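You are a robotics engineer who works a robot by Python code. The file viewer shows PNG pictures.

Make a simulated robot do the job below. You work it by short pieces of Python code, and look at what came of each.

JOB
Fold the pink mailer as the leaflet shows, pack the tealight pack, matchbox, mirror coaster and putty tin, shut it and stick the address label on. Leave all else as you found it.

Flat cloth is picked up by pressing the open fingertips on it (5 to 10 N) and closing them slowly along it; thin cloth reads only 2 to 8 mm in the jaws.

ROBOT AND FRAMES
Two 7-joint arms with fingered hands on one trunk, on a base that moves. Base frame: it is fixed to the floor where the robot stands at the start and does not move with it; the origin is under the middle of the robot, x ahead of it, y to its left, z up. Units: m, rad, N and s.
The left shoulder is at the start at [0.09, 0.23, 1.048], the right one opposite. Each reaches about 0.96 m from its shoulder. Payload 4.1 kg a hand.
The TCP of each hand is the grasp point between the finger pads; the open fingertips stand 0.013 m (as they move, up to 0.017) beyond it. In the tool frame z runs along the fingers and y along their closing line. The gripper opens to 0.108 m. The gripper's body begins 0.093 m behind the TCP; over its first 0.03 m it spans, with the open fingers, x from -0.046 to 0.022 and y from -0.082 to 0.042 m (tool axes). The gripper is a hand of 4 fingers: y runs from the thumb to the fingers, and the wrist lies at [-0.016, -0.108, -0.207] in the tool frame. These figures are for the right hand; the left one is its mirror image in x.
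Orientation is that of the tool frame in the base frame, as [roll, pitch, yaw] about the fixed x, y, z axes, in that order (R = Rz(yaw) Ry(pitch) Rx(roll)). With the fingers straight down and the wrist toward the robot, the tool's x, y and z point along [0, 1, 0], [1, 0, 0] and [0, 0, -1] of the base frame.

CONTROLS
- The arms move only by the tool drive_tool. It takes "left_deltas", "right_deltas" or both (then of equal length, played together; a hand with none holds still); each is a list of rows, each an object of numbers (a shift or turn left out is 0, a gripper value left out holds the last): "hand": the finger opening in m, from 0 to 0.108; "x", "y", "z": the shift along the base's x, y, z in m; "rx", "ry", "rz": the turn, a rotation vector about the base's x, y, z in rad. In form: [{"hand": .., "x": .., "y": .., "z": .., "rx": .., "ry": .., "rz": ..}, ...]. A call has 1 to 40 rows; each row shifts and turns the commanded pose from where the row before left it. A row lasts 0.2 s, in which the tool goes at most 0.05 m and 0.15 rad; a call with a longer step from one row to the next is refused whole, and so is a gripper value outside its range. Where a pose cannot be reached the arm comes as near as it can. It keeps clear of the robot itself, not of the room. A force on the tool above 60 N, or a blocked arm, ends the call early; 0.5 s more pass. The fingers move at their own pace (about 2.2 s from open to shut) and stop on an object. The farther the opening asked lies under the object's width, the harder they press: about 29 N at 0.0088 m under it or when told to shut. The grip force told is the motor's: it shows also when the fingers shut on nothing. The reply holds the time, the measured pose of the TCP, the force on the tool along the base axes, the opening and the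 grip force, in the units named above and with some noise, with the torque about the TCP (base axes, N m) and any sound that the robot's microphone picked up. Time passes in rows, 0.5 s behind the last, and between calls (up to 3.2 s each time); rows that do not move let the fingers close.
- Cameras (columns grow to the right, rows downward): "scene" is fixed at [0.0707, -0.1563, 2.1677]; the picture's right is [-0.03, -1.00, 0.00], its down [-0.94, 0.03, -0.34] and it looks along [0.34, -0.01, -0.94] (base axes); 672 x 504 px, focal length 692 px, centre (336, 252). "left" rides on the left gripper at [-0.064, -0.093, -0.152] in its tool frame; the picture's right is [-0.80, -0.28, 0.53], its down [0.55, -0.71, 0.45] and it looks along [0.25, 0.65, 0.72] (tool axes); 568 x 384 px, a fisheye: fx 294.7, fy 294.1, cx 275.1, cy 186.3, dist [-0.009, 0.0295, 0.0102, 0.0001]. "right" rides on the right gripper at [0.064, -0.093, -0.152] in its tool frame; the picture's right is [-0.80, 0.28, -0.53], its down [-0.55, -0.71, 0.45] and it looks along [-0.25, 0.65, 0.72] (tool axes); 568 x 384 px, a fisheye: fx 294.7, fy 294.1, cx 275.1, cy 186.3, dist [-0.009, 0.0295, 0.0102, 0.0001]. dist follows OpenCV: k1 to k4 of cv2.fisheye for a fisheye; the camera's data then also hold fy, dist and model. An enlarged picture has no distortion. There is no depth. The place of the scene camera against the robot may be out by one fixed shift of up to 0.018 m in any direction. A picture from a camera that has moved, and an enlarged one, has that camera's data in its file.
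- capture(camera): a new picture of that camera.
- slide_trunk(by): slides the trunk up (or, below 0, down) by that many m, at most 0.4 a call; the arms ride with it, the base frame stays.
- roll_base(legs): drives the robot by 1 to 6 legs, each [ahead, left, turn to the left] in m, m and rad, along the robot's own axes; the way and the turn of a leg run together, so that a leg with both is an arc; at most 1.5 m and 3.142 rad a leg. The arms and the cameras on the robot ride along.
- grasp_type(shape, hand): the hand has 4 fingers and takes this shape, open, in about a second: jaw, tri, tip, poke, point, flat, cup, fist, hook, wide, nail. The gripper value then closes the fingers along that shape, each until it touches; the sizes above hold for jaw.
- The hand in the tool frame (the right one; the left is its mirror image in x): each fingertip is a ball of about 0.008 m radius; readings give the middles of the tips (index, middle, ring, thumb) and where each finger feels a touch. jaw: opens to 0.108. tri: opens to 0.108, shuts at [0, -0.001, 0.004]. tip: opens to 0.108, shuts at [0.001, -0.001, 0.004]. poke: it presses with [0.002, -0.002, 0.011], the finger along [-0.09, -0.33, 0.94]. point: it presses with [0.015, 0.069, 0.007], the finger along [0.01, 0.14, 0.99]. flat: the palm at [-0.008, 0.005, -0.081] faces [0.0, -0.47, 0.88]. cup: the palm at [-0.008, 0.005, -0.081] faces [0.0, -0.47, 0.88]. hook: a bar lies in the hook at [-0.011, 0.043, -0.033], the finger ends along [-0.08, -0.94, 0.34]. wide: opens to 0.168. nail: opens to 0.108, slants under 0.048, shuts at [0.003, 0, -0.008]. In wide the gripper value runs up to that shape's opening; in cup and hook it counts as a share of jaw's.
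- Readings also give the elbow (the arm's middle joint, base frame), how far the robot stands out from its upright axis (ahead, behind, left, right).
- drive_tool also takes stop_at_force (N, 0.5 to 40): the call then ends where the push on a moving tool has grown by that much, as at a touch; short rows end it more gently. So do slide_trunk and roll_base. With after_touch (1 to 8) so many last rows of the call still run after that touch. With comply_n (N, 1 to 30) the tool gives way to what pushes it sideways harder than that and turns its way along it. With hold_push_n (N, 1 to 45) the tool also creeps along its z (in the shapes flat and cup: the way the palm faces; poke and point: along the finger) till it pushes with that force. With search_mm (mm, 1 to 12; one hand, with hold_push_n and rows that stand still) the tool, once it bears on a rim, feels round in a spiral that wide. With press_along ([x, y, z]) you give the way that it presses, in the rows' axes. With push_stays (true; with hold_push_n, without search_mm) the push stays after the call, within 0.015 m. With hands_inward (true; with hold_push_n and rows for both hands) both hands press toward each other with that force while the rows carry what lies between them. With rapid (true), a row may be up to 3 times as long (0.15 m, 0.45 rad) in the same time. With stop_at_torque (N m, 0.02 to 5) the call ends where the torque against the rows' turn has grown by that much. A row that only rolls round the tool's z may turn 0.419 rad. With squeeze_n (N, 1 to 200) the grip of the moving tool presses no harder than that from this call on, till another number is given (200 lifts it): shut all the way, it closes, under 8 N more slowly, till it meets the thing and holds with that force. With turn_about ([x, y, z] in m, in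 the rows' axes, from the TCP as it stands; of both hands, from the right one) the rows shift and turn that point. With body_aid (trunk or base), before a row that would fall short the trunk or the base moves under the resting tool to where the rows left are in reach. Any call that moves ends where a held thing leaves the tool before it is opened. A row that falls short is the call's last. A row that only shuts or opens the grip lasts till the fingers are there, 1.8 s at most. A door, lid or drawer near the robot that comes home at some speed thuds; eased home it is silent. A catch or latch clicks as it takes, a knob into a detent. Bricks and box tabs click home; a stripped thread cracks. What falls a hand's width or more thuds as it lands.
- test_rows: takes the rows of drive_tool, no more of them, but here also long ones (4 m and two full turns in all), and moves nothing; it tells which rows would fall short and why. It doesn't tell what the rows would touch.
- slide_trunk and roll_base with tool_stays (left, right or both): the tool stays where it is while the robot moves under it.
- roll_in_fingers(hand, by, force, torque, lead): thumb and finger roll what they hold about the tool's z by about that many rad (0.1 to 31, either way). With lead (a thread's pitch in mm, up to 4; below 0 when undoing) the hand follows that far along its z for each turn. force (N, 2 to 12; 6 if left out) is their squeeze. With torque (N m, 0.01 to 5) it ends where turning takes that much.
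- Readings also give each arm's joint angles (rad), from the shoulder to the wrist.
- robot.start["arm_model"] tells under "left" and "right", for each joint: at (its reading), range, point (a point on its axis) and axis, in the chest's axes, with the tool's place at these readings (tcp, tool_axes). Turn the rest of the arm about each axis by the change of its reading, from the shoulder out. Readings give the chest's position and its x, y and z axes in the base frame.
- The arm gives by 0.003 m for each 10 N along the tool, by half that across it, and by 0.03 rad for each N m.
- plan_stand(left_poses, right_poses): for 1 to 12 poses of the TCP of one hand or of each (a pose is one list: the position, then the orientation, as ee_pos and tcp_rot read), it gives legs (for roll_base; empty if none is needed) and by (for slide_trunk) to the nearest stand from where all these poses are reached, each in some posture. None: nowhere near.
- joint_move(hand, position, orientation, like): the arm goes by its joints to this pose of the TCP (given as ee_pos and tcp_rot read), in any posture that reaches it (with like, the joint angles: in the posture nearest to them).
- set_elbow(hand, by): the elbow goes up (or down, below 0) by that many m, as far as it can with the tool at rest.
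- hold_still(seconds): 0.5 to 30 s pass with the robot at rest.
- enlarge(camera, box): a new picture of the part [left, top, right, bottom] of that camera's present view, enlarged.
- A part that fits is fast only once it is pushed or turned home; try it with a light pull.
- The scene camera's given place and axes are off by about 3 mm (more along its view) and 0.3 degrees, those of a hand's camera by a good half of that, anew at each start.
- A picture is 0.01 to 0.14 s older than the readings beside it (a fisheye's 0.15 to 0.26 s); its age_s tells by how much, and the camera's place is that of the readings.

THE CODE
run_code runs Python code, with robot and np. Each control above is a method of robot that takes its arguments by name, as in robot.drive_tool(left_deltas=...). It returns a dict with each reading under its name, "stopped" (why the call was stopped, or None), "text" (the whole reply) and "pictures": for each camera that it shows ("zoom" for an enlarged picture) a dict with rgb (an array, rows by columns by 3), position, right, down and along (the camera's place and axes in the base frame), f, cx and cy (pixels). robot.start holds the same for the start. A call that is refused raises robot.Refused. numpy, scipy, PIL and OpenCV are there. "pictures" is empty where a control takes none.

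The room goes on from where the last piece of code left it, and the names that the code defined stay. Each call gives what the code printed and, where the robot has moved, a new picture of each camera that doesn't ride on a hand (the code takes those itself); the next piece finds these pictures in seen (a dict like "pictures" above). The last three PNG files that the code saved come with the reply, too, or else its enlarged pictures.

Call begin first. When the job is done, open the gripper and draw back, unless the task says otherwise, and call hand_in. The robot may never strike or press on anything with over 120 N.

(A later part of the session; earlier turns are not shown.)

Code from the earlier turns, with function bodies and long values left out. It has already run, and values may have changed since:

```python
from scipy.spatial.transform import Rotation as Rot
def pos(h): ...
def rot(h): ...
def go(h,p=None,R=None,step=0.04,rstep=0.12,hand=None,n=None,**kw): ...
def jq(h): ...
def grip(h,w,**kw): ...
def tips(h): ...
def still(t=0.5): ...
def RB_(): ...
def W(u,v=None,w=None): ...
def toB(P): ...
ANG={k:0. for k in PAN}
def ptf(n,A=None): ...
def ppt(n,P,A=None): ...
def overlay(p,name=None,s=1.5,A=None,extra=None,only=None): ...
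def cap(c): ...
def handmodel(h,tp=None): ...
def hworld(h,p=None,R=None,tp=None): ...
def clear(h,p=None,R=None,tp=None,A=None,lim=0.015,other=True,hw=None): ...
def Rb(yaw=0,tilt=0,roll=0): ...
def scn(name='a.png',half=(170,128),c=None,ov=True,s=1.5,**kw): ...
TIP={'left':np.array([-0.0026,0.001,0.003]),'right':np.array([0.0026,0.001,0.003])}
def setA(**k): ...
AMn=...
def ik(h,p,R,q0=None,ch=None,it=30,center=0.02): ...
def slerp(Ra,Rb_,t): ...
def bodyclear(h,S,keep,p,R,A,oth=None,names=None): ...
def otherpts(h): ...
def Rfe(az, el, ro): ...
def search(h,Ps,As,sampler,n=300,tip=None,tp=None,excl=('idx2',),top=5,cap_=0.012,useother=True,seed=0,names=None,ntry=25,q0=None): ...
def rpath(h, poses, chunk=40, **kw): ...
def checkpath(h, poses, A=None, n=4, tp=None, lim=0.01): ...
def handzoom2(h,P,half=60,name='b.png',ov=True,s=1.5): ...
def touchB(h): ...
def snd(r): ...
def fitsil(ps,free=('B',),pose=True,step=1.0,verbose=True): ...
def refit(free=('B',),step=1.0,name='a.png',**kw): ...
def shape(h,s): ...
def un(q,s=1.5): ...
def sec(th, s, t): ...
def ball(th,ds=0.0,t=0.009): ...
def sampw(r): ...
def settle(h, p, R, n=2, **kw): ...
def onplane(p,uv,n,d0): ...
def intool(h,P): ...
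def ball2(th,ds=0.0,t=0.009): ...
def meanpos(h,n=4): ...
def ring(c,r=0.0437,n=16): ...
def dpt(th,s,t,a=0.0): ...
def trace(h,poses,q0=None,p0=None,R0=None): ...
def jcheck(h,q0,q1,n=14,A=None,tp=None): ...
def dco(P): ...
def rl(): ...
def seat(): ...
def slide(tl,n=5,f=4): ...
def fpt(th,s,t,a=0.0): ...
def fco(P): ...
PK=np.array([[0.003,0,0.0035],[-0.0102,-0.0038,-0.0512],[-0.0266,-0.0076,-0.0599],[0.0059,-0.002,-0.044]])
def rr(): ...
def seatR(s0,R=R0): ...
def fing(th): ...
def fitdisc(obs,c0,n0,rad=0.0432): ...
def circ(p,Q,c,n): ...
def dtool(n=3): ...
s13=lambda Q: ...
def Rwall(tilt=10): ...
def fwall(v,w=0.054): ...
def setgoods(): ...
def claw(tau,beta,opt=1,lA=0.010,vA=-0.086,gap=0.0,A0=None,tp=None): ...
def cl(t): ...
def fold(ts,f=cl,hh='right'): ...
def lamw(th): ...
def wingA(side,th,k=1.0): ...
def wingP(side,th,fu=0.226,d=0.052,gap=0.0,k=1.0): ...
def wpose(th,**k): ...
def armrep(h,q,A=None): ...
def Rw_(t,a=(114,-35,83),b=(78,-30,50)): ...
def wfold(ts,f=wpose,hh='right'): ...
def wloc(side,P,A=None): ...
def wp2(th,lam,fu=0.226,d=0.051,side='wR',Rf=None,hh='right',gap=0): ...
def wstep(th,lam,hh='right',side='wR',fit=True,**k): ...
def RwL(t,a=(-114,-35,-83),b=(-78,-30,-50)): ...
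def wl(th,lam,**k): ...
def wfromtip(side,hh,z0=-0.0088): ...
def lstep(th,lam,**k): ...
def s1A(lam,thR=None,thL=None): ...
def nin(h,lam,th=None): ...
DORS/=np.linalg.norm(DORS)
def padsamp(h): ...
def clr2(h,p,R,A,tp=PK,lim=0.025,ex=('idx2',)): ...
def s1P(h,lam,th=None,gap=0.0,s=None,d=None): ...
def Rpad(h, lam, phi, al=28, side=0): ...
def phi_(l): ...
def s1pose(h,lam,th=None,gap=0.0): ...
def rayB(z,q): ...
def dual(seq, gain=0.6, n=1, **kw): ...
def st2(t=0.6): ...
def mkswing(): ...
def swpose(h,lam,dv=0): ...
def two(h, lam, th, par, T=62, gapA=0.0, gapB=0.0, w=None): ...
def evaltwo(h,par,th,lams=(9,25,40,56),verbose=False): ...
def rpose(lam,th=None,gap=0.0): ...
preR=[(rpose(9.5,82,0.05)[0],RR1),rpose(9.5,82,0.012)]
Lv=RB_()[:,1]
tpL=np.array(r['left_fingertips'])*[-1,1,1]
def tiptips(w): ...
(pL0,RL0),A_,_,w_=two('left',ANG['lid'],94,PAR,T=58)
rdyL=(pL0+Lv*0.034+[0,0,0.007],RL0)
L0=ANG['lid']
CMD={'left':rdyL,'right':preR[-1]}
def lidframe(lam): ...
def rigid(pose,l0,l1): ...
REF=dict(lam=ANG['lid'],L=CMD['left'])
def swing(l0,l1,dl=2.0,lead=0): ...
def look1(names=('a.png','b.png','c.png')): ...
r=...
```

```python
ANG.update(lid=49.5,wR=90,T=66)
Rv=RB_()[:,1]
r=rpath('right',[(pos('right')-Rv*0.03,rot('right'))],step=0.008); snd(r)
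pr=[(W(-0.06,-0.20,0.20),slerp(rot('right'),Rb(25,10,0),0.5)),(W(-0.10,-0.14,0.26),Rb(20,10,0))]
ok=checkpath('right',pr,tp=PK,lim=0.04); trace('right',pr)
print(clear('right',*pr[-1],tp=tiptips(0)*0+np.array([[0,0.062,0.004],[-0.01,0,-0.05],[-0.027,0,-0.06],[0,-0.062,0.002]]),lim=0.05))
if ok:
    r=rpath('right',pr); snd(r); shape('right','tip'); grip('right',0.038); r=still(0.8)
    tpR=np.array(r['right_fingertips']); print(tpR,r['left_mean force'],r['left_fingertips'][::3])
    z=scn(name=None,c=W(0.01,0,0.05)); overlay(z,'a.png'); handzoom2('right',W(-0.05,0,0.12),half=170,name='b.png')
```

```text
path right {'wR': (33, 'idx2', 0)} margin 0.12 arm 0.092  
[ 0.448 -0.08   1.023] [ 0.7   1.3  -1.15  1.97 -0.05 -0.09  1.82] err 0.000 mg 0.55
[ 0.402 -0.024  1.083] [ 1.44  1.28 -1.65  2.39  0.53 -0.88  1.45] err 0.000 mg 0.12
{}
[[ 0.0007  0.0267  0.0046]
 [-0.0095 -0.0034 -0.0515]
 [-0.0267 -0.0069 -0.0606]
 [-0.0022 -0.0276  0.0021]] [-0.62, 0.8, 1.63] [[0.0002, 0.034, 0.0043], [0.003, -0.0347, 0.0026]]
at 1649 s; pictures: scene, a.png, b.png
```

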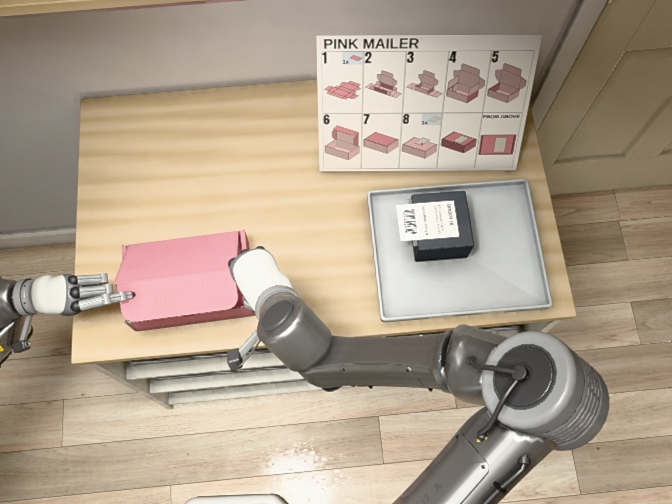

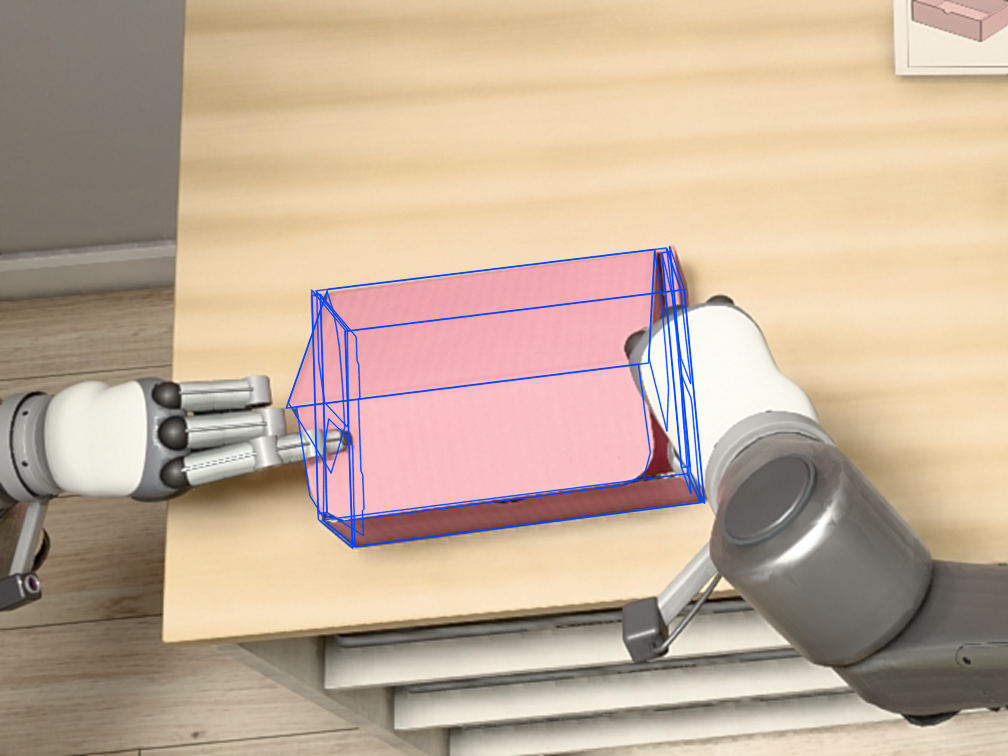

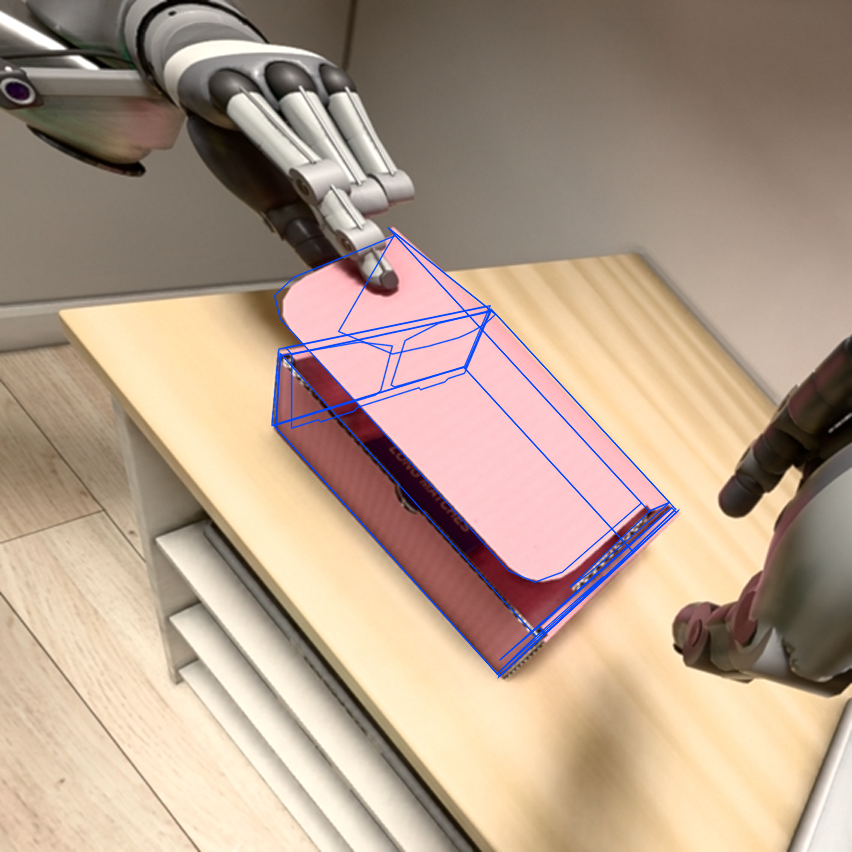

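```python
VC=0.0
def corner(lam,T,lA=0.038,gap=0.0,tp=None,rho=0,v=None):
    tp=tpR if tp is None else tp; v=VC if v is None else v
    A=setA(lid=lam,T=T,wL=90,wR=90); r0=0.009+gap; L=np.linalg.norm(tp[0]-tp[3]); k=r0*np.tan(np.radians(T/2)); l1=lA+k; c=np.cos(np.radians(T))
    m=-l1*c+np.sqrt(L*L-l1*l1*(1-c*c))-k
    PA=ppt('T',[0.3043+lA,v,-r0],A); PB=ppt('lid',[0.3043-m,v,-r0],A)
    y=(PB-PA)/np.linalg.norm(PB-PA); x=RB_()[:,1]; z=np.cross(x,y); R=np.c_[x,y,z]; R=Rot.from_rotvec(y*np.radians(rho)).as_matrix()@R
    R=R@Rot.align_vectors([[0,1,0]],[tp[0]-tp[3]])[0].as_matrix()
    return (PA-R@tp[3],R),A,m
def lA_(T): return np.interp(T,[56,102],[0.035,0.039])
sts=[(50,56),(54,75),(57,90),(58,102),(66,100),(71,97)]
for rho in (0,-15,15):
    ps=[corner(l,T,lA_(T),rho=rho) for l,T in sts]
    print('rho',rho,[round(c[2],3) for c in ps],[round(np.degrees(np.arcsin(c[0][1][2,1]))) for c in ps],np.round(ps[0][0][1][:,2]@RB_(),2))
    trace('right',[c[0] for c in ps])
for c in ps: print(clr2('right',*c[0],c[1],tpR,0.02,('idx2','th2')))
```

```text
rho 0 [np.float64(0.016), np.float64(0.016), np.float64(0.019), np.float64(0.023), np.float64(0.022), np.float64(0.021)] [-1, 17, 29, 34, 42, 46] [-0.01 -0.   -1.  ]
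[0.442 0.122 0.999] [ 1.4   0.67 -1.54  2.03  0.74 -1.39  1.76] err 0.000 mg 0.17
[0.436 0.121 0.984] [ 1.24  0.64 -1.6   2.1   0.25 -1.53  1.88] err 0.000 mg 0.41
[0.435 0.121 0.971] [ 1.1   0.6  -1.62  2.06 -0.1  -1.59  1.88] err 0.000 mg 0.42
[0.438 0.121 0.965] [ 0.97  0.57 -1.56  2.   -0.29 -1.57  1.81] err 0.000 mg 0.44
[0.429 0.12  0.947] [ 0.82  0.53 -1.51  1.92 -0.56 -1.52  1.78] err 0.000 mg 0.48
[0.424 0.12  0.936] [ 0.69  0.49 -1.43  1.86 -0.73 -1.45  1.74] err 0.000 mg 0.56
rho -15 [np.float64(0.016), np.float64(0.016), np.float64(0.019), np.float64(0.023), np.float64(0.022), np.float64(0.021)] [0, 17, 29, 35, 42, 46] [-0.01 -0.26 -0.97]
[0.442 0.122 0.998] [ 1.55  0.54 -1.68  1.96  0.84 -1.52  1.73] err 0.000 mg 0.16
[0.436 0.122 0.983] [ 1.48  0.51 -1.81  2.05  0.46 -1.68  1.96] err 0.000 mg 0.32
[0.435 0.122 0.971] [ 1.36  0.46 -1.86  2.02  0.17 -1.82  2.01] err 0.000 mg 0.19
[0.438 0.122 0.964] [ 1.24  0.45 -1.81  1.95 -0.03 -1.86  1.94] err 0.000 mg 0.15
[0.429 0.121 0.947] [ 1.05  0.41 -1.75  1.86 -0.33 -1.88  1.84] err 0.000 mg 0.13
[0.424 0.121 0.936] [ 0.86  0.39 -1.61  1.78 -0.58 -1.8   1.7 ] err 0.000 mg 0.21
rho 15 [np.float64(0.016), np.float64(0.016), np.float64(0.019), np.float64(0.023), np.float64(0.022), np.float64(0.021)] [-1, 16, 28, 33, 41, 45] [-0.01  0.26 -0.97]
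[0.443 0.121 0.999] [ 1.24  0.76 -1.42  2.07  0.65 -1.21  1.8 ] err 0.000 mg 0.17
[0.436 0.12  0.984] [ 1.01  0.72 -1.41  2.12  0.12 -1.29  1.84] err 0.000 mg 0.40
[0.435 0.12  0.971] [ 0.86  0.68 -1.39  2.07 -0.24 -1.26  1.83] err 0.000 mg 0.45
[0.438 0.12  0.965] [ 0.75  0.64 -1.34  2.01 -0.41 -1.21  1.81] err 0.000 mg 0.50
[0.429 0.119 0.947] [ 0.62  0.6  -1.3   1.93 -0.67 -1.13  1.83] err 0.000 mg 0.59
[0.424 0.119 0.936] [ 0.53  0.57 -1.25  1.87 -0.83 -1.06  1.85] err 0.000 mg 0.64
{'lid': (17, 'idx1')}
{'lid': (15, 'idx1'), 'T': (18, 'idx1')}
{'lid': (14, 'idx1'), 'T': (14, 'mid1')}
{'lid': (9, 'mid1'), 'T': (8, 'mid1')}
{'lid': (10, 'mid1'), 'T': (9, 'mid1')}
{'lid': (12, 'mid1'), 'T': (11, 'mid1')}
at 1649 s; pictures: none, as the robot has not moved
```

```python
RHO=10
c0=corner(51,58,0.035,rho=RHO)[0]
pr=[(c0[0]+RB_()@[-0.005,-0.03,0.04],slerp(rot('right'),c0[1],0.7)),(c0[0]+[0,0,0.012],c0[1])]
ok=checkpath('right',pr,tp=tpR,lim=0.03)
if ok:
    r=rpath('right',pr,step=0.03); snd(r); settle('right',*pr[-1]); r=still(0.6)
    print(wloc('lid',tips('right')[0]),wloc('T',tips('right')[3]),r['left_mean force'])
    handzoom2('left',ppt('lid',[0.30,0.05,0.0]),half=120,name='b.png'); scn('a.png',c=W(0.01,0,0.05))
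```

```text
path right {'lid': (5, 'idx2', 1), 'T': (8, 'idx2', 1)} margin 0.17 arm 0.183  
[ 0.2966  0.0003 -0.0151] [ 0.3365  0.0001 -0.0227] [-0.85, 0.55, 1.45]
at 1655 s; pictures: scene, b.png, a.png
```

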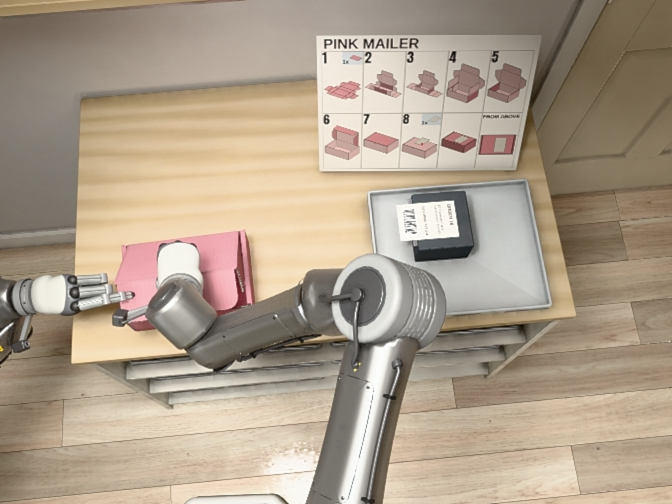

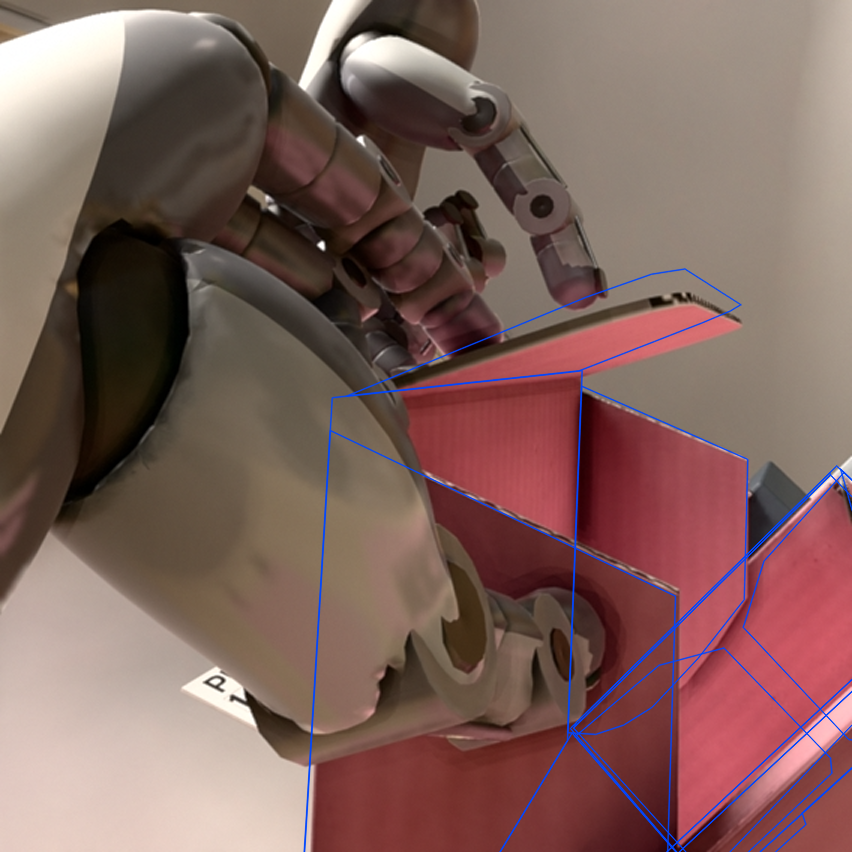

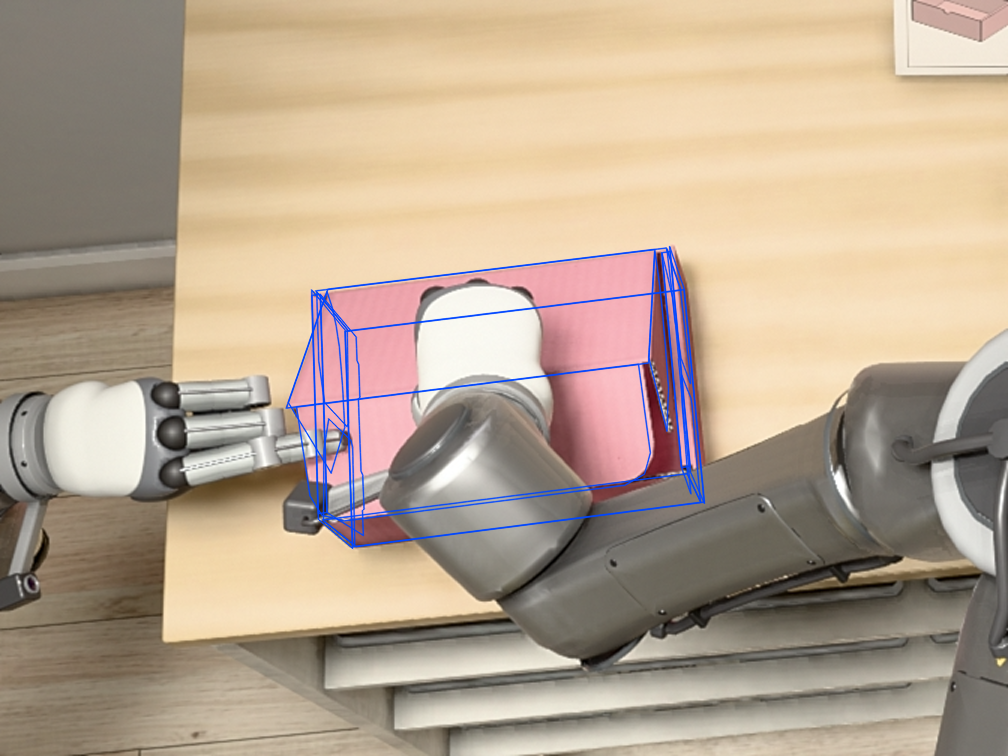

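```python
CMD={'right':pr[-1],'left':(pos('left'),rot('left'))}
c1=corner(52.5,60,0.033,rho=RHO); print(c1[2])
dual({'right':[(c1[0][0]+[0.002,0,0.006],c1[0][1]),c1[0]]},n=3); r=st2(0.6); print(r['right_fingertips'][::3],r['left_fingertips'][::3])
ANG['lid']=52; print(wloc('lid',tips('right')[0]))
```

```text
0.018937015334579477
   left F [-0.92  1.16  0.11] tip [-0.0594  0.0801  0.1724] err [ 0.1  0.1 -0.2] [[-0.0558, 0.0801, 0.167], None, None, [-0.0385, 0.1051, 0.1178]]
   right F [ 0.79 -0.2   1.7 ] tip [-0.0196  0.0007  0.1669] err [0.6 1.1 1.5] [[-0.0231, -0.0002, 0.1628], None, None, None]
[[0.0003, 0.0265, 0.0044], [-0.0022, -0.0276, 0.0021]] [[-0.0015, 0.0331, 0.004], [0.003, -0.0347, 0.0026]]
[ 0.2861  0.0007 -0.0094]
at 1657 s; pictures: scene
```

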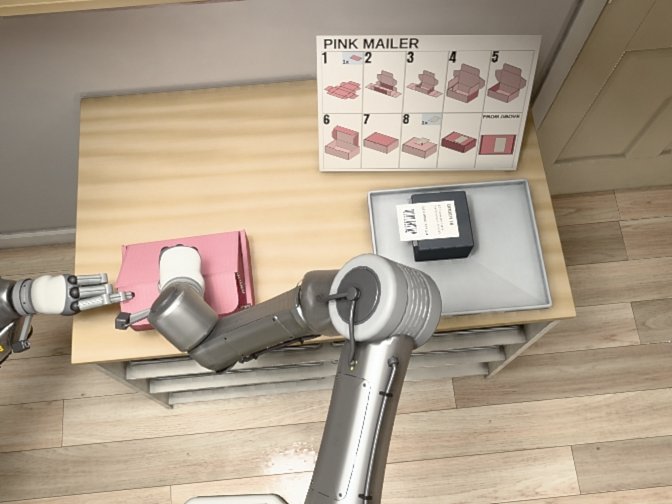

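```python
B=RB_(); p0,R0=CMD['left']
seqL=[(p0+B@[-0.002,0.005,0.004],R0),(p0+B@[-0.004,0.018,0.009],R0),(p0+B@[-0.004,0.05,0.012],R0),(p0+B@[0.0,0.11,0.03],R0)]
dual({'left':seqL},n=3); r=st2(0.6); ANG.update(wL=89,T=59)
shape('left','poke')
PBm=ppt('B',[0.0769+0.055,0.02,-0.009])
def sampb(rs):
    a=np.array([rs.uniform(-125,-75),rs.uniform(-75,-20),rs.uniform(-60,40)]); R=Rfe(*a); return a,(lambda t:R)
res=search('left',[PBm+B@[0.012,0,0.03],PBm],[ANG,ANG],sampb,n=250,tp=PK,top=8,cap_=0.008)
handzoom2('left',W(-0.03,0.1,0.1),half=120,name='b.png')
```

```text
left F [-0.25 -0.05  0.35] tip [-0.0604  0.1876  0.2038] err [-1.7 -1.  -0.7] []
   right F [-0.08 -0.02  1.4 ] tip [-0.0197  0.0012  0.1661] err [ 0.3  1.4 -0.2] [[-0.0241, -0.0006, 0.1599], None, None, [-0.0747, -0.0031, 0.1553]]
clear 0.005 margin 0.03 arm 0.050 False [-123.  -51.   -9.] [ 1.13  0.19 -2.54  0.13  1.34  1.89  1.05]
clear 0.005 margin 0.03 arm 0.066 False [-124.  -58.    6.] [ 1.17  0.17 -2.54  0.06  1.31  1.98  0.89]
clear 0.005 margin 0.03 arm 0.074 False [-123.  -61.  -15.] [ 1.29  0.3  -2.54  0.46  1.22  1.69  0.92]
clear 0.005 margin 0.03 arm 0.060 False [-120.  -56.   14.] [ 1.19  0.18 -2.54  0.13  1.26  1.98  0.77]
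clear 0.005 margin 0.03 arm 0.061 False [-119.  -50.   38.] [ 1.28  0.18 -2.54  0.2   1.21  1.98  0.42]
clear 0.005 margin 0.03 arm 0.073 False [-122.  -62.  -17.] [ 1.29  0.31 -2.54  0.47  1.21  1.65  0.93]
clear 0.004 margin 0.03 arm 0.069 False [-118.  -59.   -3.] [ 1.14  0.18 -2.54  0.06  1.31  1.86  1.  ]
clear 0.004 margin 0.03 arm 0.068 False [-120.  -62.  -19.] [ 1.15  0.2  -2.54  0.11  1.22  1.65  1.14]
at 1663 s; pictures: scene, b.png
```

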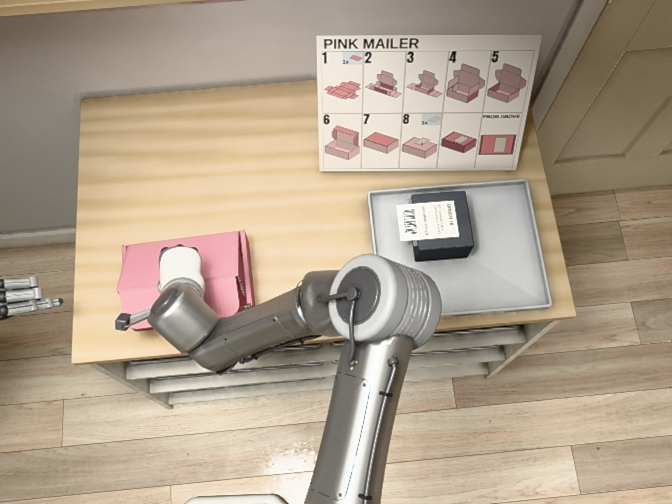

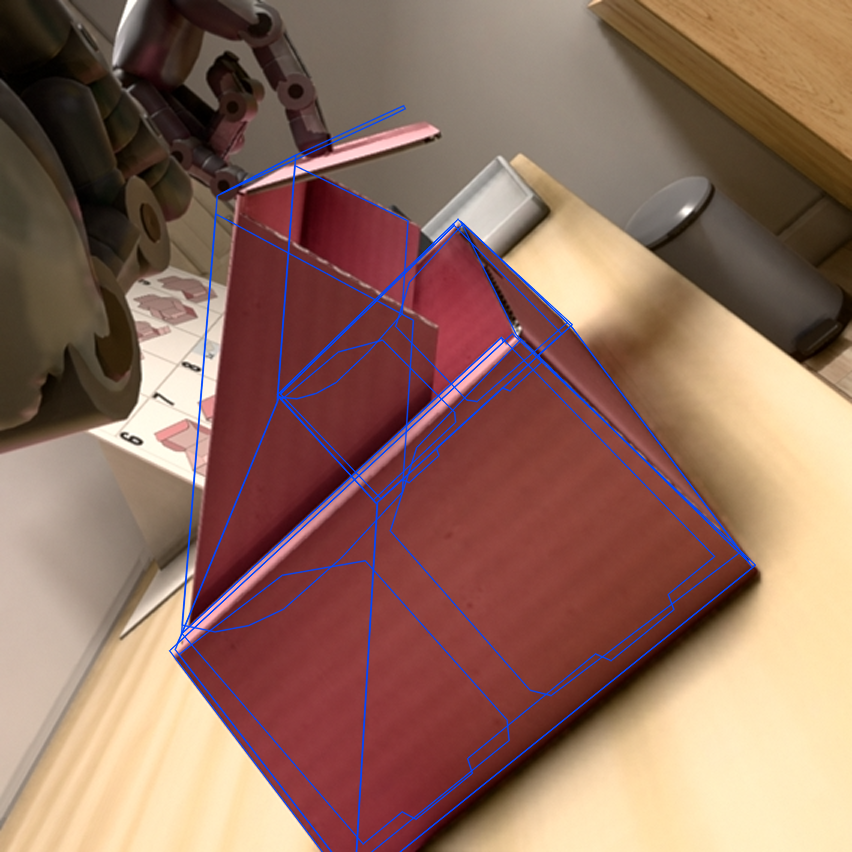

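```python
ANG.update(lid=54,T=66)
PBm=ppt('B',[0.0769+0.058,0.025,-0.009])
S,nm=handmodel('left',PK); keep=~np.isin(nm,('idx2',)); oth=otherpts('right' if False else 'left')
out=[]
for az in (-70,-85,-100,-112):
  for el in (-35,-50,-65,-80):
    for ro in (-100,-70,-40,-10):
        R=Rfe(az,el,ro); p=PBm-R@TIP['left']; m=bodyclear('left',S,keep,p,R,ANG,oth)
        if m<0.0: continue
        q=jq('left'); pS,RS=pos('left'),rot('left')
        for t in (0.25,0.5,0.75,1): q,ep,er=ik('left',pS+(p-pS)*t,slerp(RS,R,t),q)
        rg=AMn['left'][5]; mg=np.minimum(q-rg[:,0],rg[:,1]-q).min()
        out.append((az,el,ro,round(m,4),round(mg,2),ep<0.002 and er<0.02,round(float(RB_()[:,0]@(R@DORS)),2),np.round(q,2)))
for o in out: print(o)
```

```text
(-112, -65, -10, np.float64(0.0029), np.float64(0.03), np.False_, -0.17, array([ 1.11,  0.18, -2.54,  0.06,  1.22,  1.63,  1.05]))
(-112, -80, -10, np.float64(0.0012), np.float64(0.03), np.False_, -0.2, array([ 1.18,  0.18, -2.54,  0.06,  0.97,  1.5 ,  1.09]))
at 1663 s; pictures: none, as the robot has not moved
```

```python
def bump(vb,wb,az,el,ro,ch=None,verbose=True):
    P=ppt('B',[0.0769+wb,vb,-0.009]); R=Rfe(az,el,ro); p=P-R@TIP['left']
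    q=jq('left'); pS,RS=pos('left'),rot('left')
    for t in (0.25,0.5,0.75,1): q,ep,er=ik('left',pS+(p-pS)*t,slerp(RS,R,t),q,ch)
    rg=AMn['left'][5]; mg=np.minimum(q-rg[:,0],rg[:,1]-q).min()
    Pp,r,nm=hworld('left',p,R,PK); k=nm!='idx2'; c=clear('left',lim=0.012,hw=(Pp[k],r[k],nm[k]))
    if verbose: print((vb,wb,az,el,ro),'mg %.2f'%mg,ep<0.002 and er<0.02,np.round(q[3],2),c)
    return p,R
for a in [(-100,-50,-70),(-105,-60,-40),(-110,-40,-40),(-115,-35,-60),(-115,-25,-80),(-120,-30,-70),(-125,-20,-85),(-110,-70,-60)]:
    bump(0.03,0.068,*a)
```

```text
(0.03, 0.068, -100, -50, -70) mg 0.95 True 1.33 {'B': (1, 'th2'), 'sL': (7, 'th0'), 'iL': (7, 'th0'), 'lid': (-15, 'th0'), 'wL': (-13, 'th0'), 'T': (4, 'cam')}
(0.03, 0.068, -105, -60, -40) mg 0.81 True 0.85 {'B': (-9, 'th1'), 'eBL': (-9, 'th0'), 'oL': (-9, 'th0'), 'sL': (-13, 'th0'), 'iL': (-14, 'th0'), 'lid': (-7, 'th0'), 'wL': (-11, 'th0')}
(0.03, 0.068, -110, -40, -40) mg 0.31 True 0.34 {'B': (-9, 'th1'), 'eBL': (-14, 'th0'), 'oL': (-14, 'th0'), 'sL': (-4, 'th0'), 'iL': (-12, 'th0'), 'lid': (2, 'ring2'), 'wL': (-1, 'th0')}
(0.03, 0.068, -115, -35, -60) mg 0.65 True 0.68 {'B': (-7, 'th1'), 'eBL': (-15, 'th0'), 'oL': (-13, 'th0'), 'sL': (-10, 'th0'), 'iL': (-13, 'th0'), 'lid': (2, 'th2'), 'wL': (-11, 'th0')}
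(0.03, 0.068, -115, -25, -80) mg 0.92 True 1.02 {'B': (-6, 'th2'), 'eBL': (-6, 'th0'), 'oL': (-10, 'th0'), 'sL': (-14, 'th0'), 'iL': (-14, 'th0'), 'lid': (-2, 'th2'), 'wL': (-13, 'th0')}
(0.03, 0.068, -120, -30, -70) mg 0.68 True 0.72 {'B': (-6, 'th2'), 'eBL': (-15, 'th0'), 'oL': (-13, 'th0'), 'sL': (-12, 'th0'), 'iL': (-13, 'th0'), 'lid': (1, 'th0'), 'wL': (-13, 'th0')}
(0.03, 0.068, -125, -20, -85) mg 0.75 True 0.79 {'B': (-7, 'th2'), 'eBL': (-8, 'th0'), 'oL': (-12, 'th0'), 'sL': (-14, 'th0'), 'iL': (-14, 'th0'), 'lid': (-2, 'th0'), 'wL': (-13, 'th0')}
(0.03, 0.068, -110, -70, -60) mg 1.07 True 1.19 {'B': (0, 'th1'), 'oL': (10, 'th0'), 'sL': (5, 'th0'), 'iL': (5, 'th0'), 'lid': (-13, 'th0'), 'wL': (-6, 'th0')}
at 1663 s; pictures: none, as the robot has not moved
```

```python
tpB=tpL.copy()   # 56 mm opening, right-hand sign
def bump2(vb,wb,yaw,tilt,roll,gap=0.0,verbose=True):
    P=ppt('B',[0.0769+wb,vb,-0.0095-gap]); R=Rb(yaw,tilt,roll); p=P-R@(tpB[0]*[-1,1,1])
    if verbose:
        q=jq('left'); pS,RS=pos('left'),rot('left')
        for t in (0.25,0.5,0.75,1): q,ep,er=ik('left',pS+(p-pS)*t,slerp(RS,R,t),q)
        rg=AMn['left'][5]; mg=np.minimum(q-rg[:,0],rg[:,1]-q).min()
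        Pp,r,nm=hworld('left',p,R,tpB); k=nm!='idx2'; c=clear('left',lim=0.012,hw=(Pp[k],r[k],nm[k]))
        print((vb,wb,yaw,tilt,roll),'mg %.2f'%mg,ep<0.002 and er<0.02,np.round(q,2),c,np.round(toB(p+R@(tpB[3]*[-1,1,1])),3))
    return p,R
for a in [(-90,0,0),(-90,15,0),(-90,15,-10),(-90,15,10),(-90,30,-10),(-95,20,-8),(-85,20,-8),(-95,30,-15)]:
    bump2(0.015,0.060,*a)
```

```text
(0.015, 0.06, -90, 0, 0) mg 0.61 True [ 1.23  0.48 -1.48  0.64 -0.82  0.98  1.72] {'B': (-6, 'th2'), 'eBL': (9, 'th2'), 'oL': (10, 'th2'), 'sL': (5, 'th2'), 'iL': (5, 'th2'), 'lid': (-5, 'th2'), 'wL': (2, 'th2')} [0.089 0.087 0.061]
(0.015, 0.06, -90, 15, 0) mg 0.57 True [ 1.1   0.49 -1.34  0.61 -0.64  1.    1.47] {'B': (-7, 'th1'), 'eBL': (-2, 'th1'), 'oL': (-2, 'th1'), 'sL': (-3, 'th1'), 'iL': (-3, 'th1'), 'lid': (-6, 'th1'), 'wL': (-3, 'th1')} [0.089 0.085 0.042]
(0.015, 0.06, -90, 15, -10) mg 0.10 True [ 1.18  0.27 -1.67  0.13 -0.25  1.31  1.44] {'B': (-7, 'th2'), 'eBL': (0, 'th1'), 'oL': (1, 'th1'), 'sL': (1, 'th1'), 'iL': (0, 'th1'), 'lid': (-4, 'th1'), 'wL': (-1, 'th1')} [0.086 0.085 0.042]
(0.015, 0.06, -90, 15, 10) mg 0.79 True [ 1.05  0.57 -1.29  0.83 -0.73  0.8   1.43] {'B': (-10, 'th1'), 'eBL': (-3, 'th1'), 'oL': (-3, 'th1'), 'sL': (-7, 'th1'), 'iL': (-6, 'th1'), 'lid': (-7, 'idx1'), 'wL': (-6, 'th1')} [0.092 0.085 0.043]
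(0.015, 0.06, -90, 30, -10) mg 0.25 True [ 1.16  0.32 -2.24  0.29  0.62  1.29  1.19] {'tea': (3, 'th2'), 'B': (-10, 'th1'), 'eBL': (-7, 'th1'), 'oL': (-7, 'th0'), 'sL': (-3, 'th0'), 'iL': (-3, 'th1'), 'lid': (-5, 'mid1'), 'wL': (3, 'th0')} [0.083 0.078 0.025]
(0.015, 0.06, -95, 20, -8) mg 0.03 False [ 1.27  0.28 -2.54  0.3   0.79  1.32  1.19] {'B': (-2, 'idx1'), 'eBL': (4, 'th1'), 'oL': (4, 'th1'), 'sL': (8, 'th1'), 'iL': (7, 'th1'), 'lid': (-2, 'idx1'), 'wL': (7, 'th1')} [0.092 0.083 0.036]
(0.015, 0.06, -85, 20, -8) mg 0.51 True [ 1.07  0.46 -1.33  0.54 -0.52  1.04  1.52] {'B': (-7, 'th1'), 'eBL': (-7, 'th1'), 'oL': (-6, 'th1'), 'sL': (-8, 'th1'), 'iL': (-9, 'th1'), 'lid': (-4, 'th1'), 'wL': (-6, 'th1')} [0.08  0.083 0.036]
(0.015, 0.06, -95, 30, -15) mg 0.03 False [ 1.27  0.34 -2.54  0.46  0.97  1.39  1.13] {'tea': (5, 'th2'), 'B': (-7, 'th2'), 'eBL': (2, 'th1'), 'oL': (2, 'th1'), 'sL': (7, 'th0'), 'iL': (4, 'th1'), 'lid': (-1, 'mid1'), 'wL': (10, 'th0')} [0.086 0.078 0.026]
at 1663 s; pictures: none, as the robot has not moved
```

```python
shape('left','tip'); r=still(0.5); tpB=np.array(r['left_fingertips'])*[-1,1,1]; print(tpB,r['left_grip_width'])
for a in [(-90,5,0),(-88,10,3),(-88,10,0),(-85,5,0),(-85,15,3)]:
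    bump2(0.022,0.062,*a)
```

```text
[[-0.0001  0.0603  0.0029]
 [-0.0095 -0.0041 -0.0491]
 [-0.0264 -0.008  -0.0609]
 [-0.0071 -0.0613  0.0022]] 0.1048
(0.022, 0.062, -90, 5, 0) mg 0.64 True [ 1.17  0.55 -1.41  0.67 -0.77  1.    1.62] {'B': (-3, 'idx1'), 'lid': (-3, 'idx1')} [0.094 0.143 0.052]
(0.022, 0.062, -88, 10, 3) mg 0.74 True [ 1.1   0.6  -1.36  0.78 -0.74  0.89  1.57] {'B': (-4, 'idx1'), 'lid': (-4, 'idx1'), 'wL': (8, 'ring2')} [0.091 0.142 0.042]
(0.022, 0.062, -88, 10, 0) mg 0.68 True [ 1.11  0.57 -1.37  0.71 -0.71  0.95  1.58] {'B': (-3, 'idx1'), 'lid': (-3, 'idx1'), 'wL': (10, 'ring2')} [0.09  0.142 0.041]
(0.022, 0.062, -85, 5, 0) mg 0.76 True [ 1.16  0.6  -1.43  0.8  -0.78  0.88  1.74] {'B': (-3, 'idx1'), 'lid': (-3, 'idx1')} [0.083 0.143 0.052]
(0.022, 0.062, -85, 15, 3) mg 0.79 True [ 1.04  0.61 -1.31  0.83 -0.69  0.83  1.53] {'B': (-4, 'idx1'), 'oL': (11, 'th2'), 'lid': (-8, 'mid1'), 'wL': (0, 'ring2')} [0.085 0.14  0.032]
at 1665 s; pictures: scene
```

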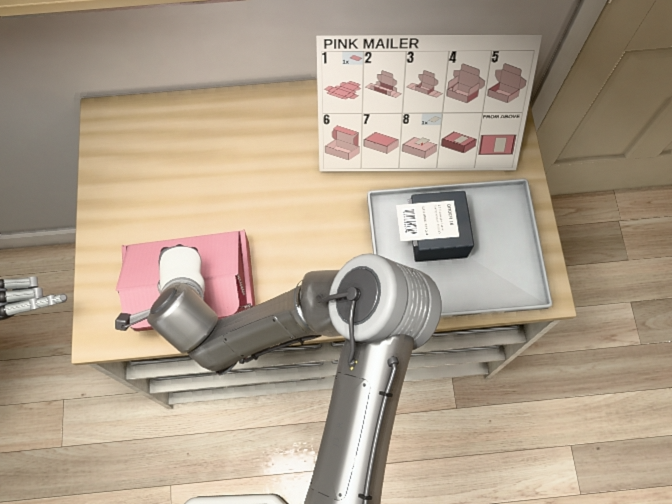

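```python
pb=bump2(0.022,0.060,-89,3,0,gap=0.014,verbose=False); B=RB_()
pl=[(W(0.02,0.27,0.20),slerp(rot('left'),pb[1],0.5)),(pb[0]+B@[0.005,0.08,0.08],pb[1]),(pb[0]+B@[0.003,0,0.04],pb[1]),pb]
ok=checkpath('left',pl,tp=tpB,lim=0.03); trace('left',pl)
if ok:
    r=rpath('left',pl[:3],step=0.03); snd(r); r=go('left',*pb,step=0.008,stop_at_force=3); snd(r); settle('left',*pb)
    CMD['left']=pb; st2(0.5)
    scn('a.png',c=W(0.01,0,0.05)); p=cap('left'); overlay(p,'b.png',2); handzoom2('right',W(-0.07,0.04,0.1),half=130,name='c.png')
```

```text
path left {'B': (10, 'idx1', 3), 'eBL': (21, 'th2', 3), 'oL': (19, 'th2', 3), 'sL': (23, 'th2', 3), 'lid': (11, 'idx1', 3), 'iL': (28, 'th2', 3), 'wL': (26, 'ring2', 3)} margin 0.53 arm 0.145  
[0.479 0.396 1.023] [ 0.82  1.07 -0.99  1.16 -0.46  1.19  1.29] err 0.000 mg 0.77
[0.574 0.298 0.962] [ 1.24  0.72 -1.39  0.75 -0.79  1.12  1.67] err 0.000 mg 0.72
[0.581 0.218 0.922] [ 1.23  0.55 -1.39  0.64 -0.83  1.05  1.7 ] err 0.000 mg 0.61
[0.578 0.218 0.882] [ 1.18  0.49 -1.37  0.57 -0.83  1.04  1.63] err 0.000 mg 0.53
   left F [ 0.09  0.17 -0.25] tip [0.0998 0.0215 0.0626] err [-1.5 -0.5  2.4] []
   right F [0.62 0.12 0.77] tip [-0.029   0.0016  0.165 ] err [0.5 0.7 0.1] [[-0.0321, 0.0011, 0.1606], None, None, [-0.0634, -0.0006, 0.1568]]
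at 1674 s; pictures: scene, a.png, b.png, c.png
```

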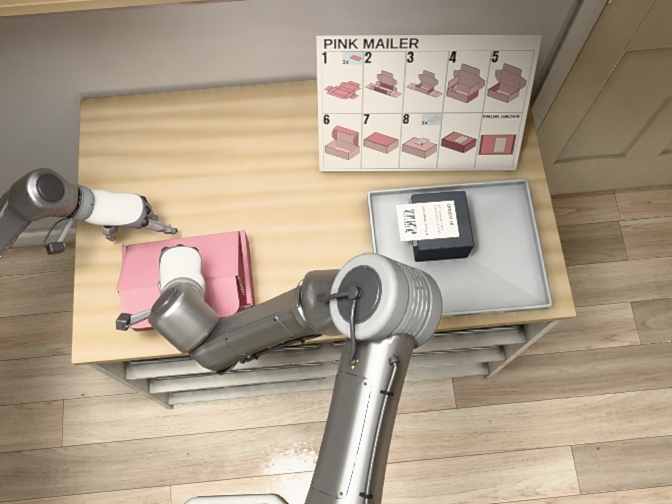

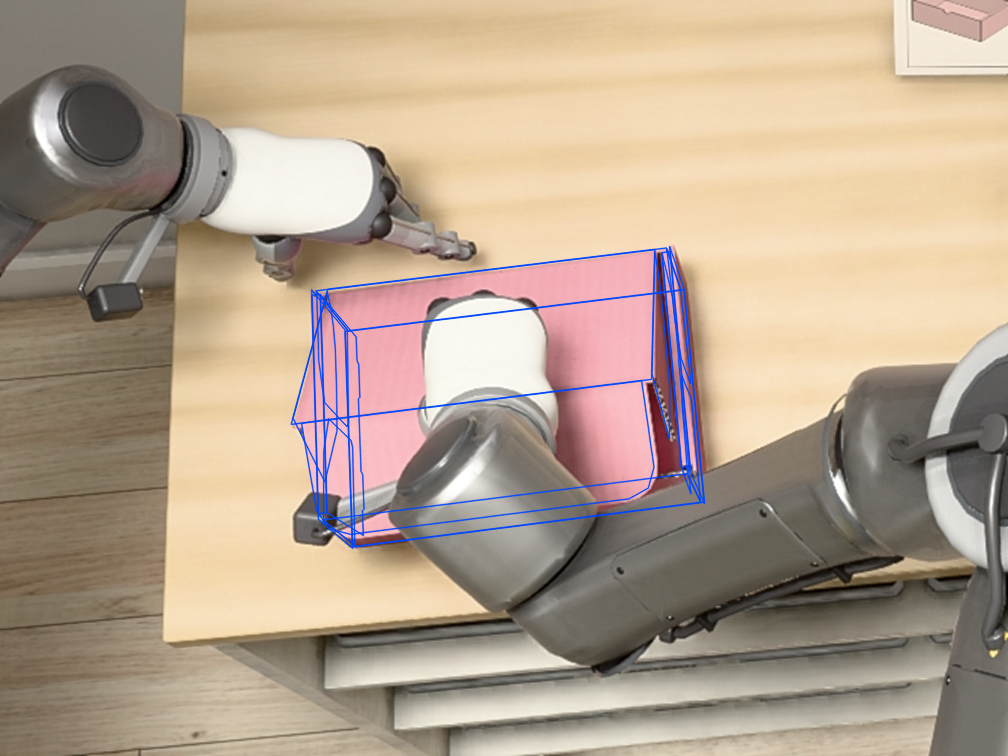

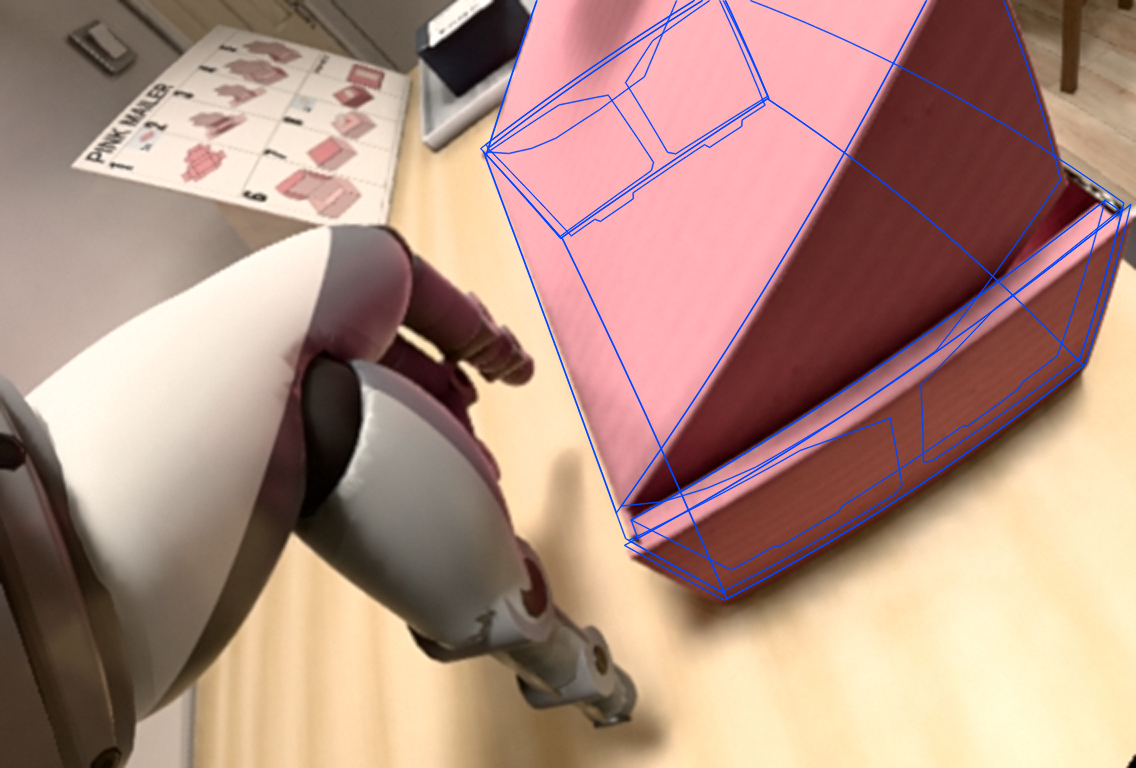

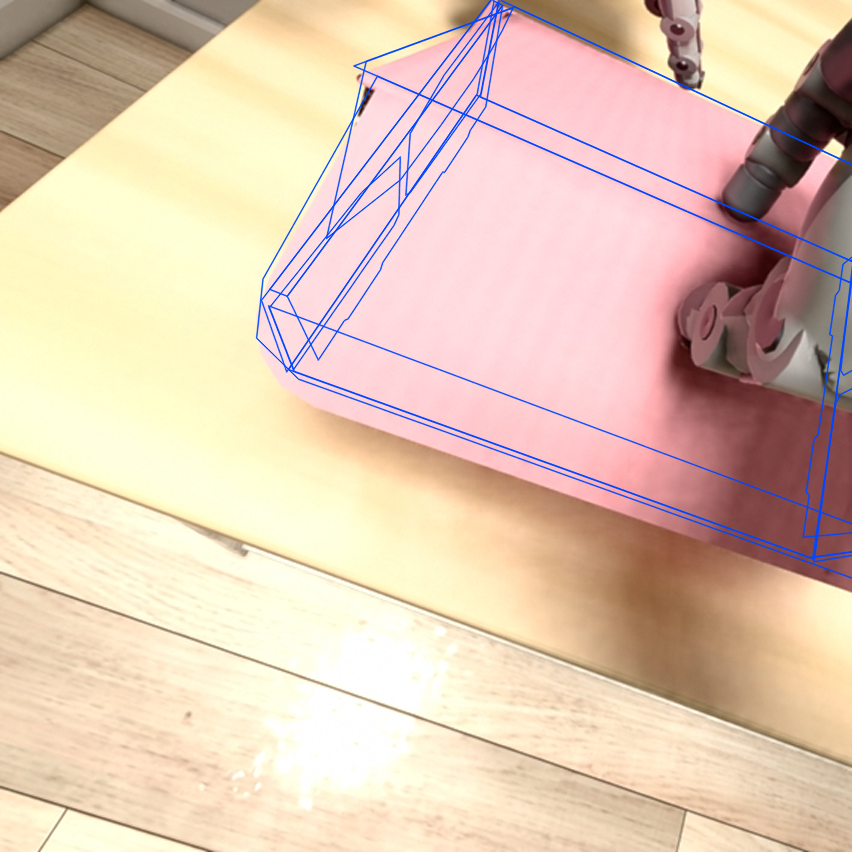

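```python
for k in range(3):
    r=still(0.5); print(r['time_s'],r['right_grip_width'],r['right_finger_force'],r['right_fingertips'][::3],r['right_mean force'])
print(wloc('lid',tips('right')[0]),wloc('T',tips('right')[3]))
```

```text
1674.3 0.0212 1.0 [[0.0009, 0.0171, 0.0049], [-0.0011, -0.0204, 0.0033]] [0.64, 0.13, 1.19]
1674.8 0.0212 0.6 [[0.0009, 0.0171, 0.0049], [-0.0011, -0.0204, 0.0033]] [0.22, -0.11, 0.57]
1675.3 0.0212 0.2 [[0.0009, 0.0171, 0.0049], [-0.0011, -0.0204, 0.0033]] [0.85, -0.38, 0.6]
[ 0.2922  0.0016 -0.0068] [ 0.3259  0.0015 -0.0102]
at 1675 s; pictures: scene
```

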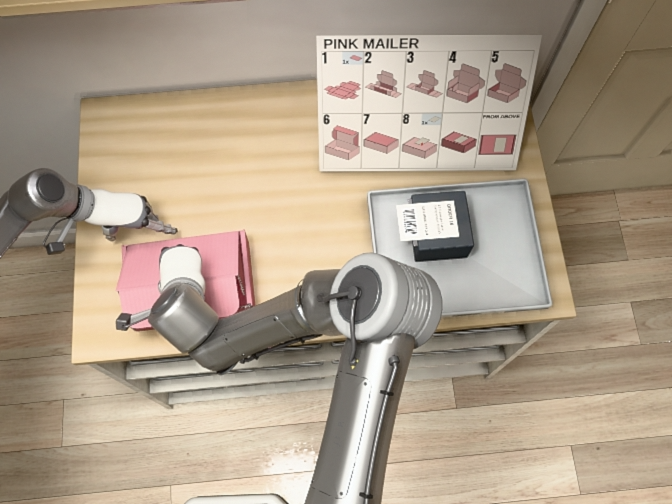

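```python
B=RB_()
for k in range(8):
    step=0.004 if k<2 else 0.002
    CMDn=(CMD['left'][0]-B[:,0]*step,CMD['left'][1]); dual({'left':[CMDn]},n=2,gain=0.5); r=still(0.5); tb=touchB('left')
    print(k,np.round(toB(tips('left')[0]),4),np.round(np.array(r['left_mean force'])@B,2),tb[:1])
    if len(tb) and any(a is not None for a in tb): break
r=grip('right',0.056); r=st2(1.5); print(r['right_grip_width'],r['right_fingertips'][::3],r['left_fingertips'][::3])
print(wloc('lid',tips('right')[0]),wloc('T',tips('right')[3]))
p=cap('left'); overlay(p,'b.png',2); handzoom2('right',W(-0.07,0.04,0.1),half=130,name='c.png')
```

```text
0 [0.0987 0.0225 0.0597] [ 0.09  0.08 -0.13] []
1 [0.0921 0.0218 0.0608] [-0.21  0.01  0.63] []
2 [0.0908 0.0221 0.0606] [-0.14 -0.03  0.17] []
3 [0.0886 0.0223 0.0606] [ 0.19 -0.2  -0.16] []
4 [0.088  0.0227 0.0602] [ 0.24  0.19 -0.06] []
5 [0.0871 0.0219 0.0602] [ 1.69  0.4  -0.31] [array([0.0763, 0.0286, 0.0763])]
   left F [ 0.87 -0.15 -0.06] tip [0.0854 0.0302 0.0582] err [0.5 0.3 0.9] [[0.0754, 0.0325, 0.077], None, None, None]
   right F [ 0.02 -0.19  0.35] tip [-0.0138 -0.0015  0.1676] err [-1.4  0.1  1.2] [None, None, None, [-0.081, -0.0006, 0.1577]]
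0.0545 [[-0.0003, 0.0343, 0.0037], [-0.0045, -0.0358, 0.0029]] [[-0.0003, 0.0523, 0.0054], [0.0071, -0.0613, 0.0022]]
[ 0.2816 -0.0015 -0.0179] [ 0.3409 -0.0016 -0.0192]
at 1687 s; pictures: scene, b.png, c.png
```

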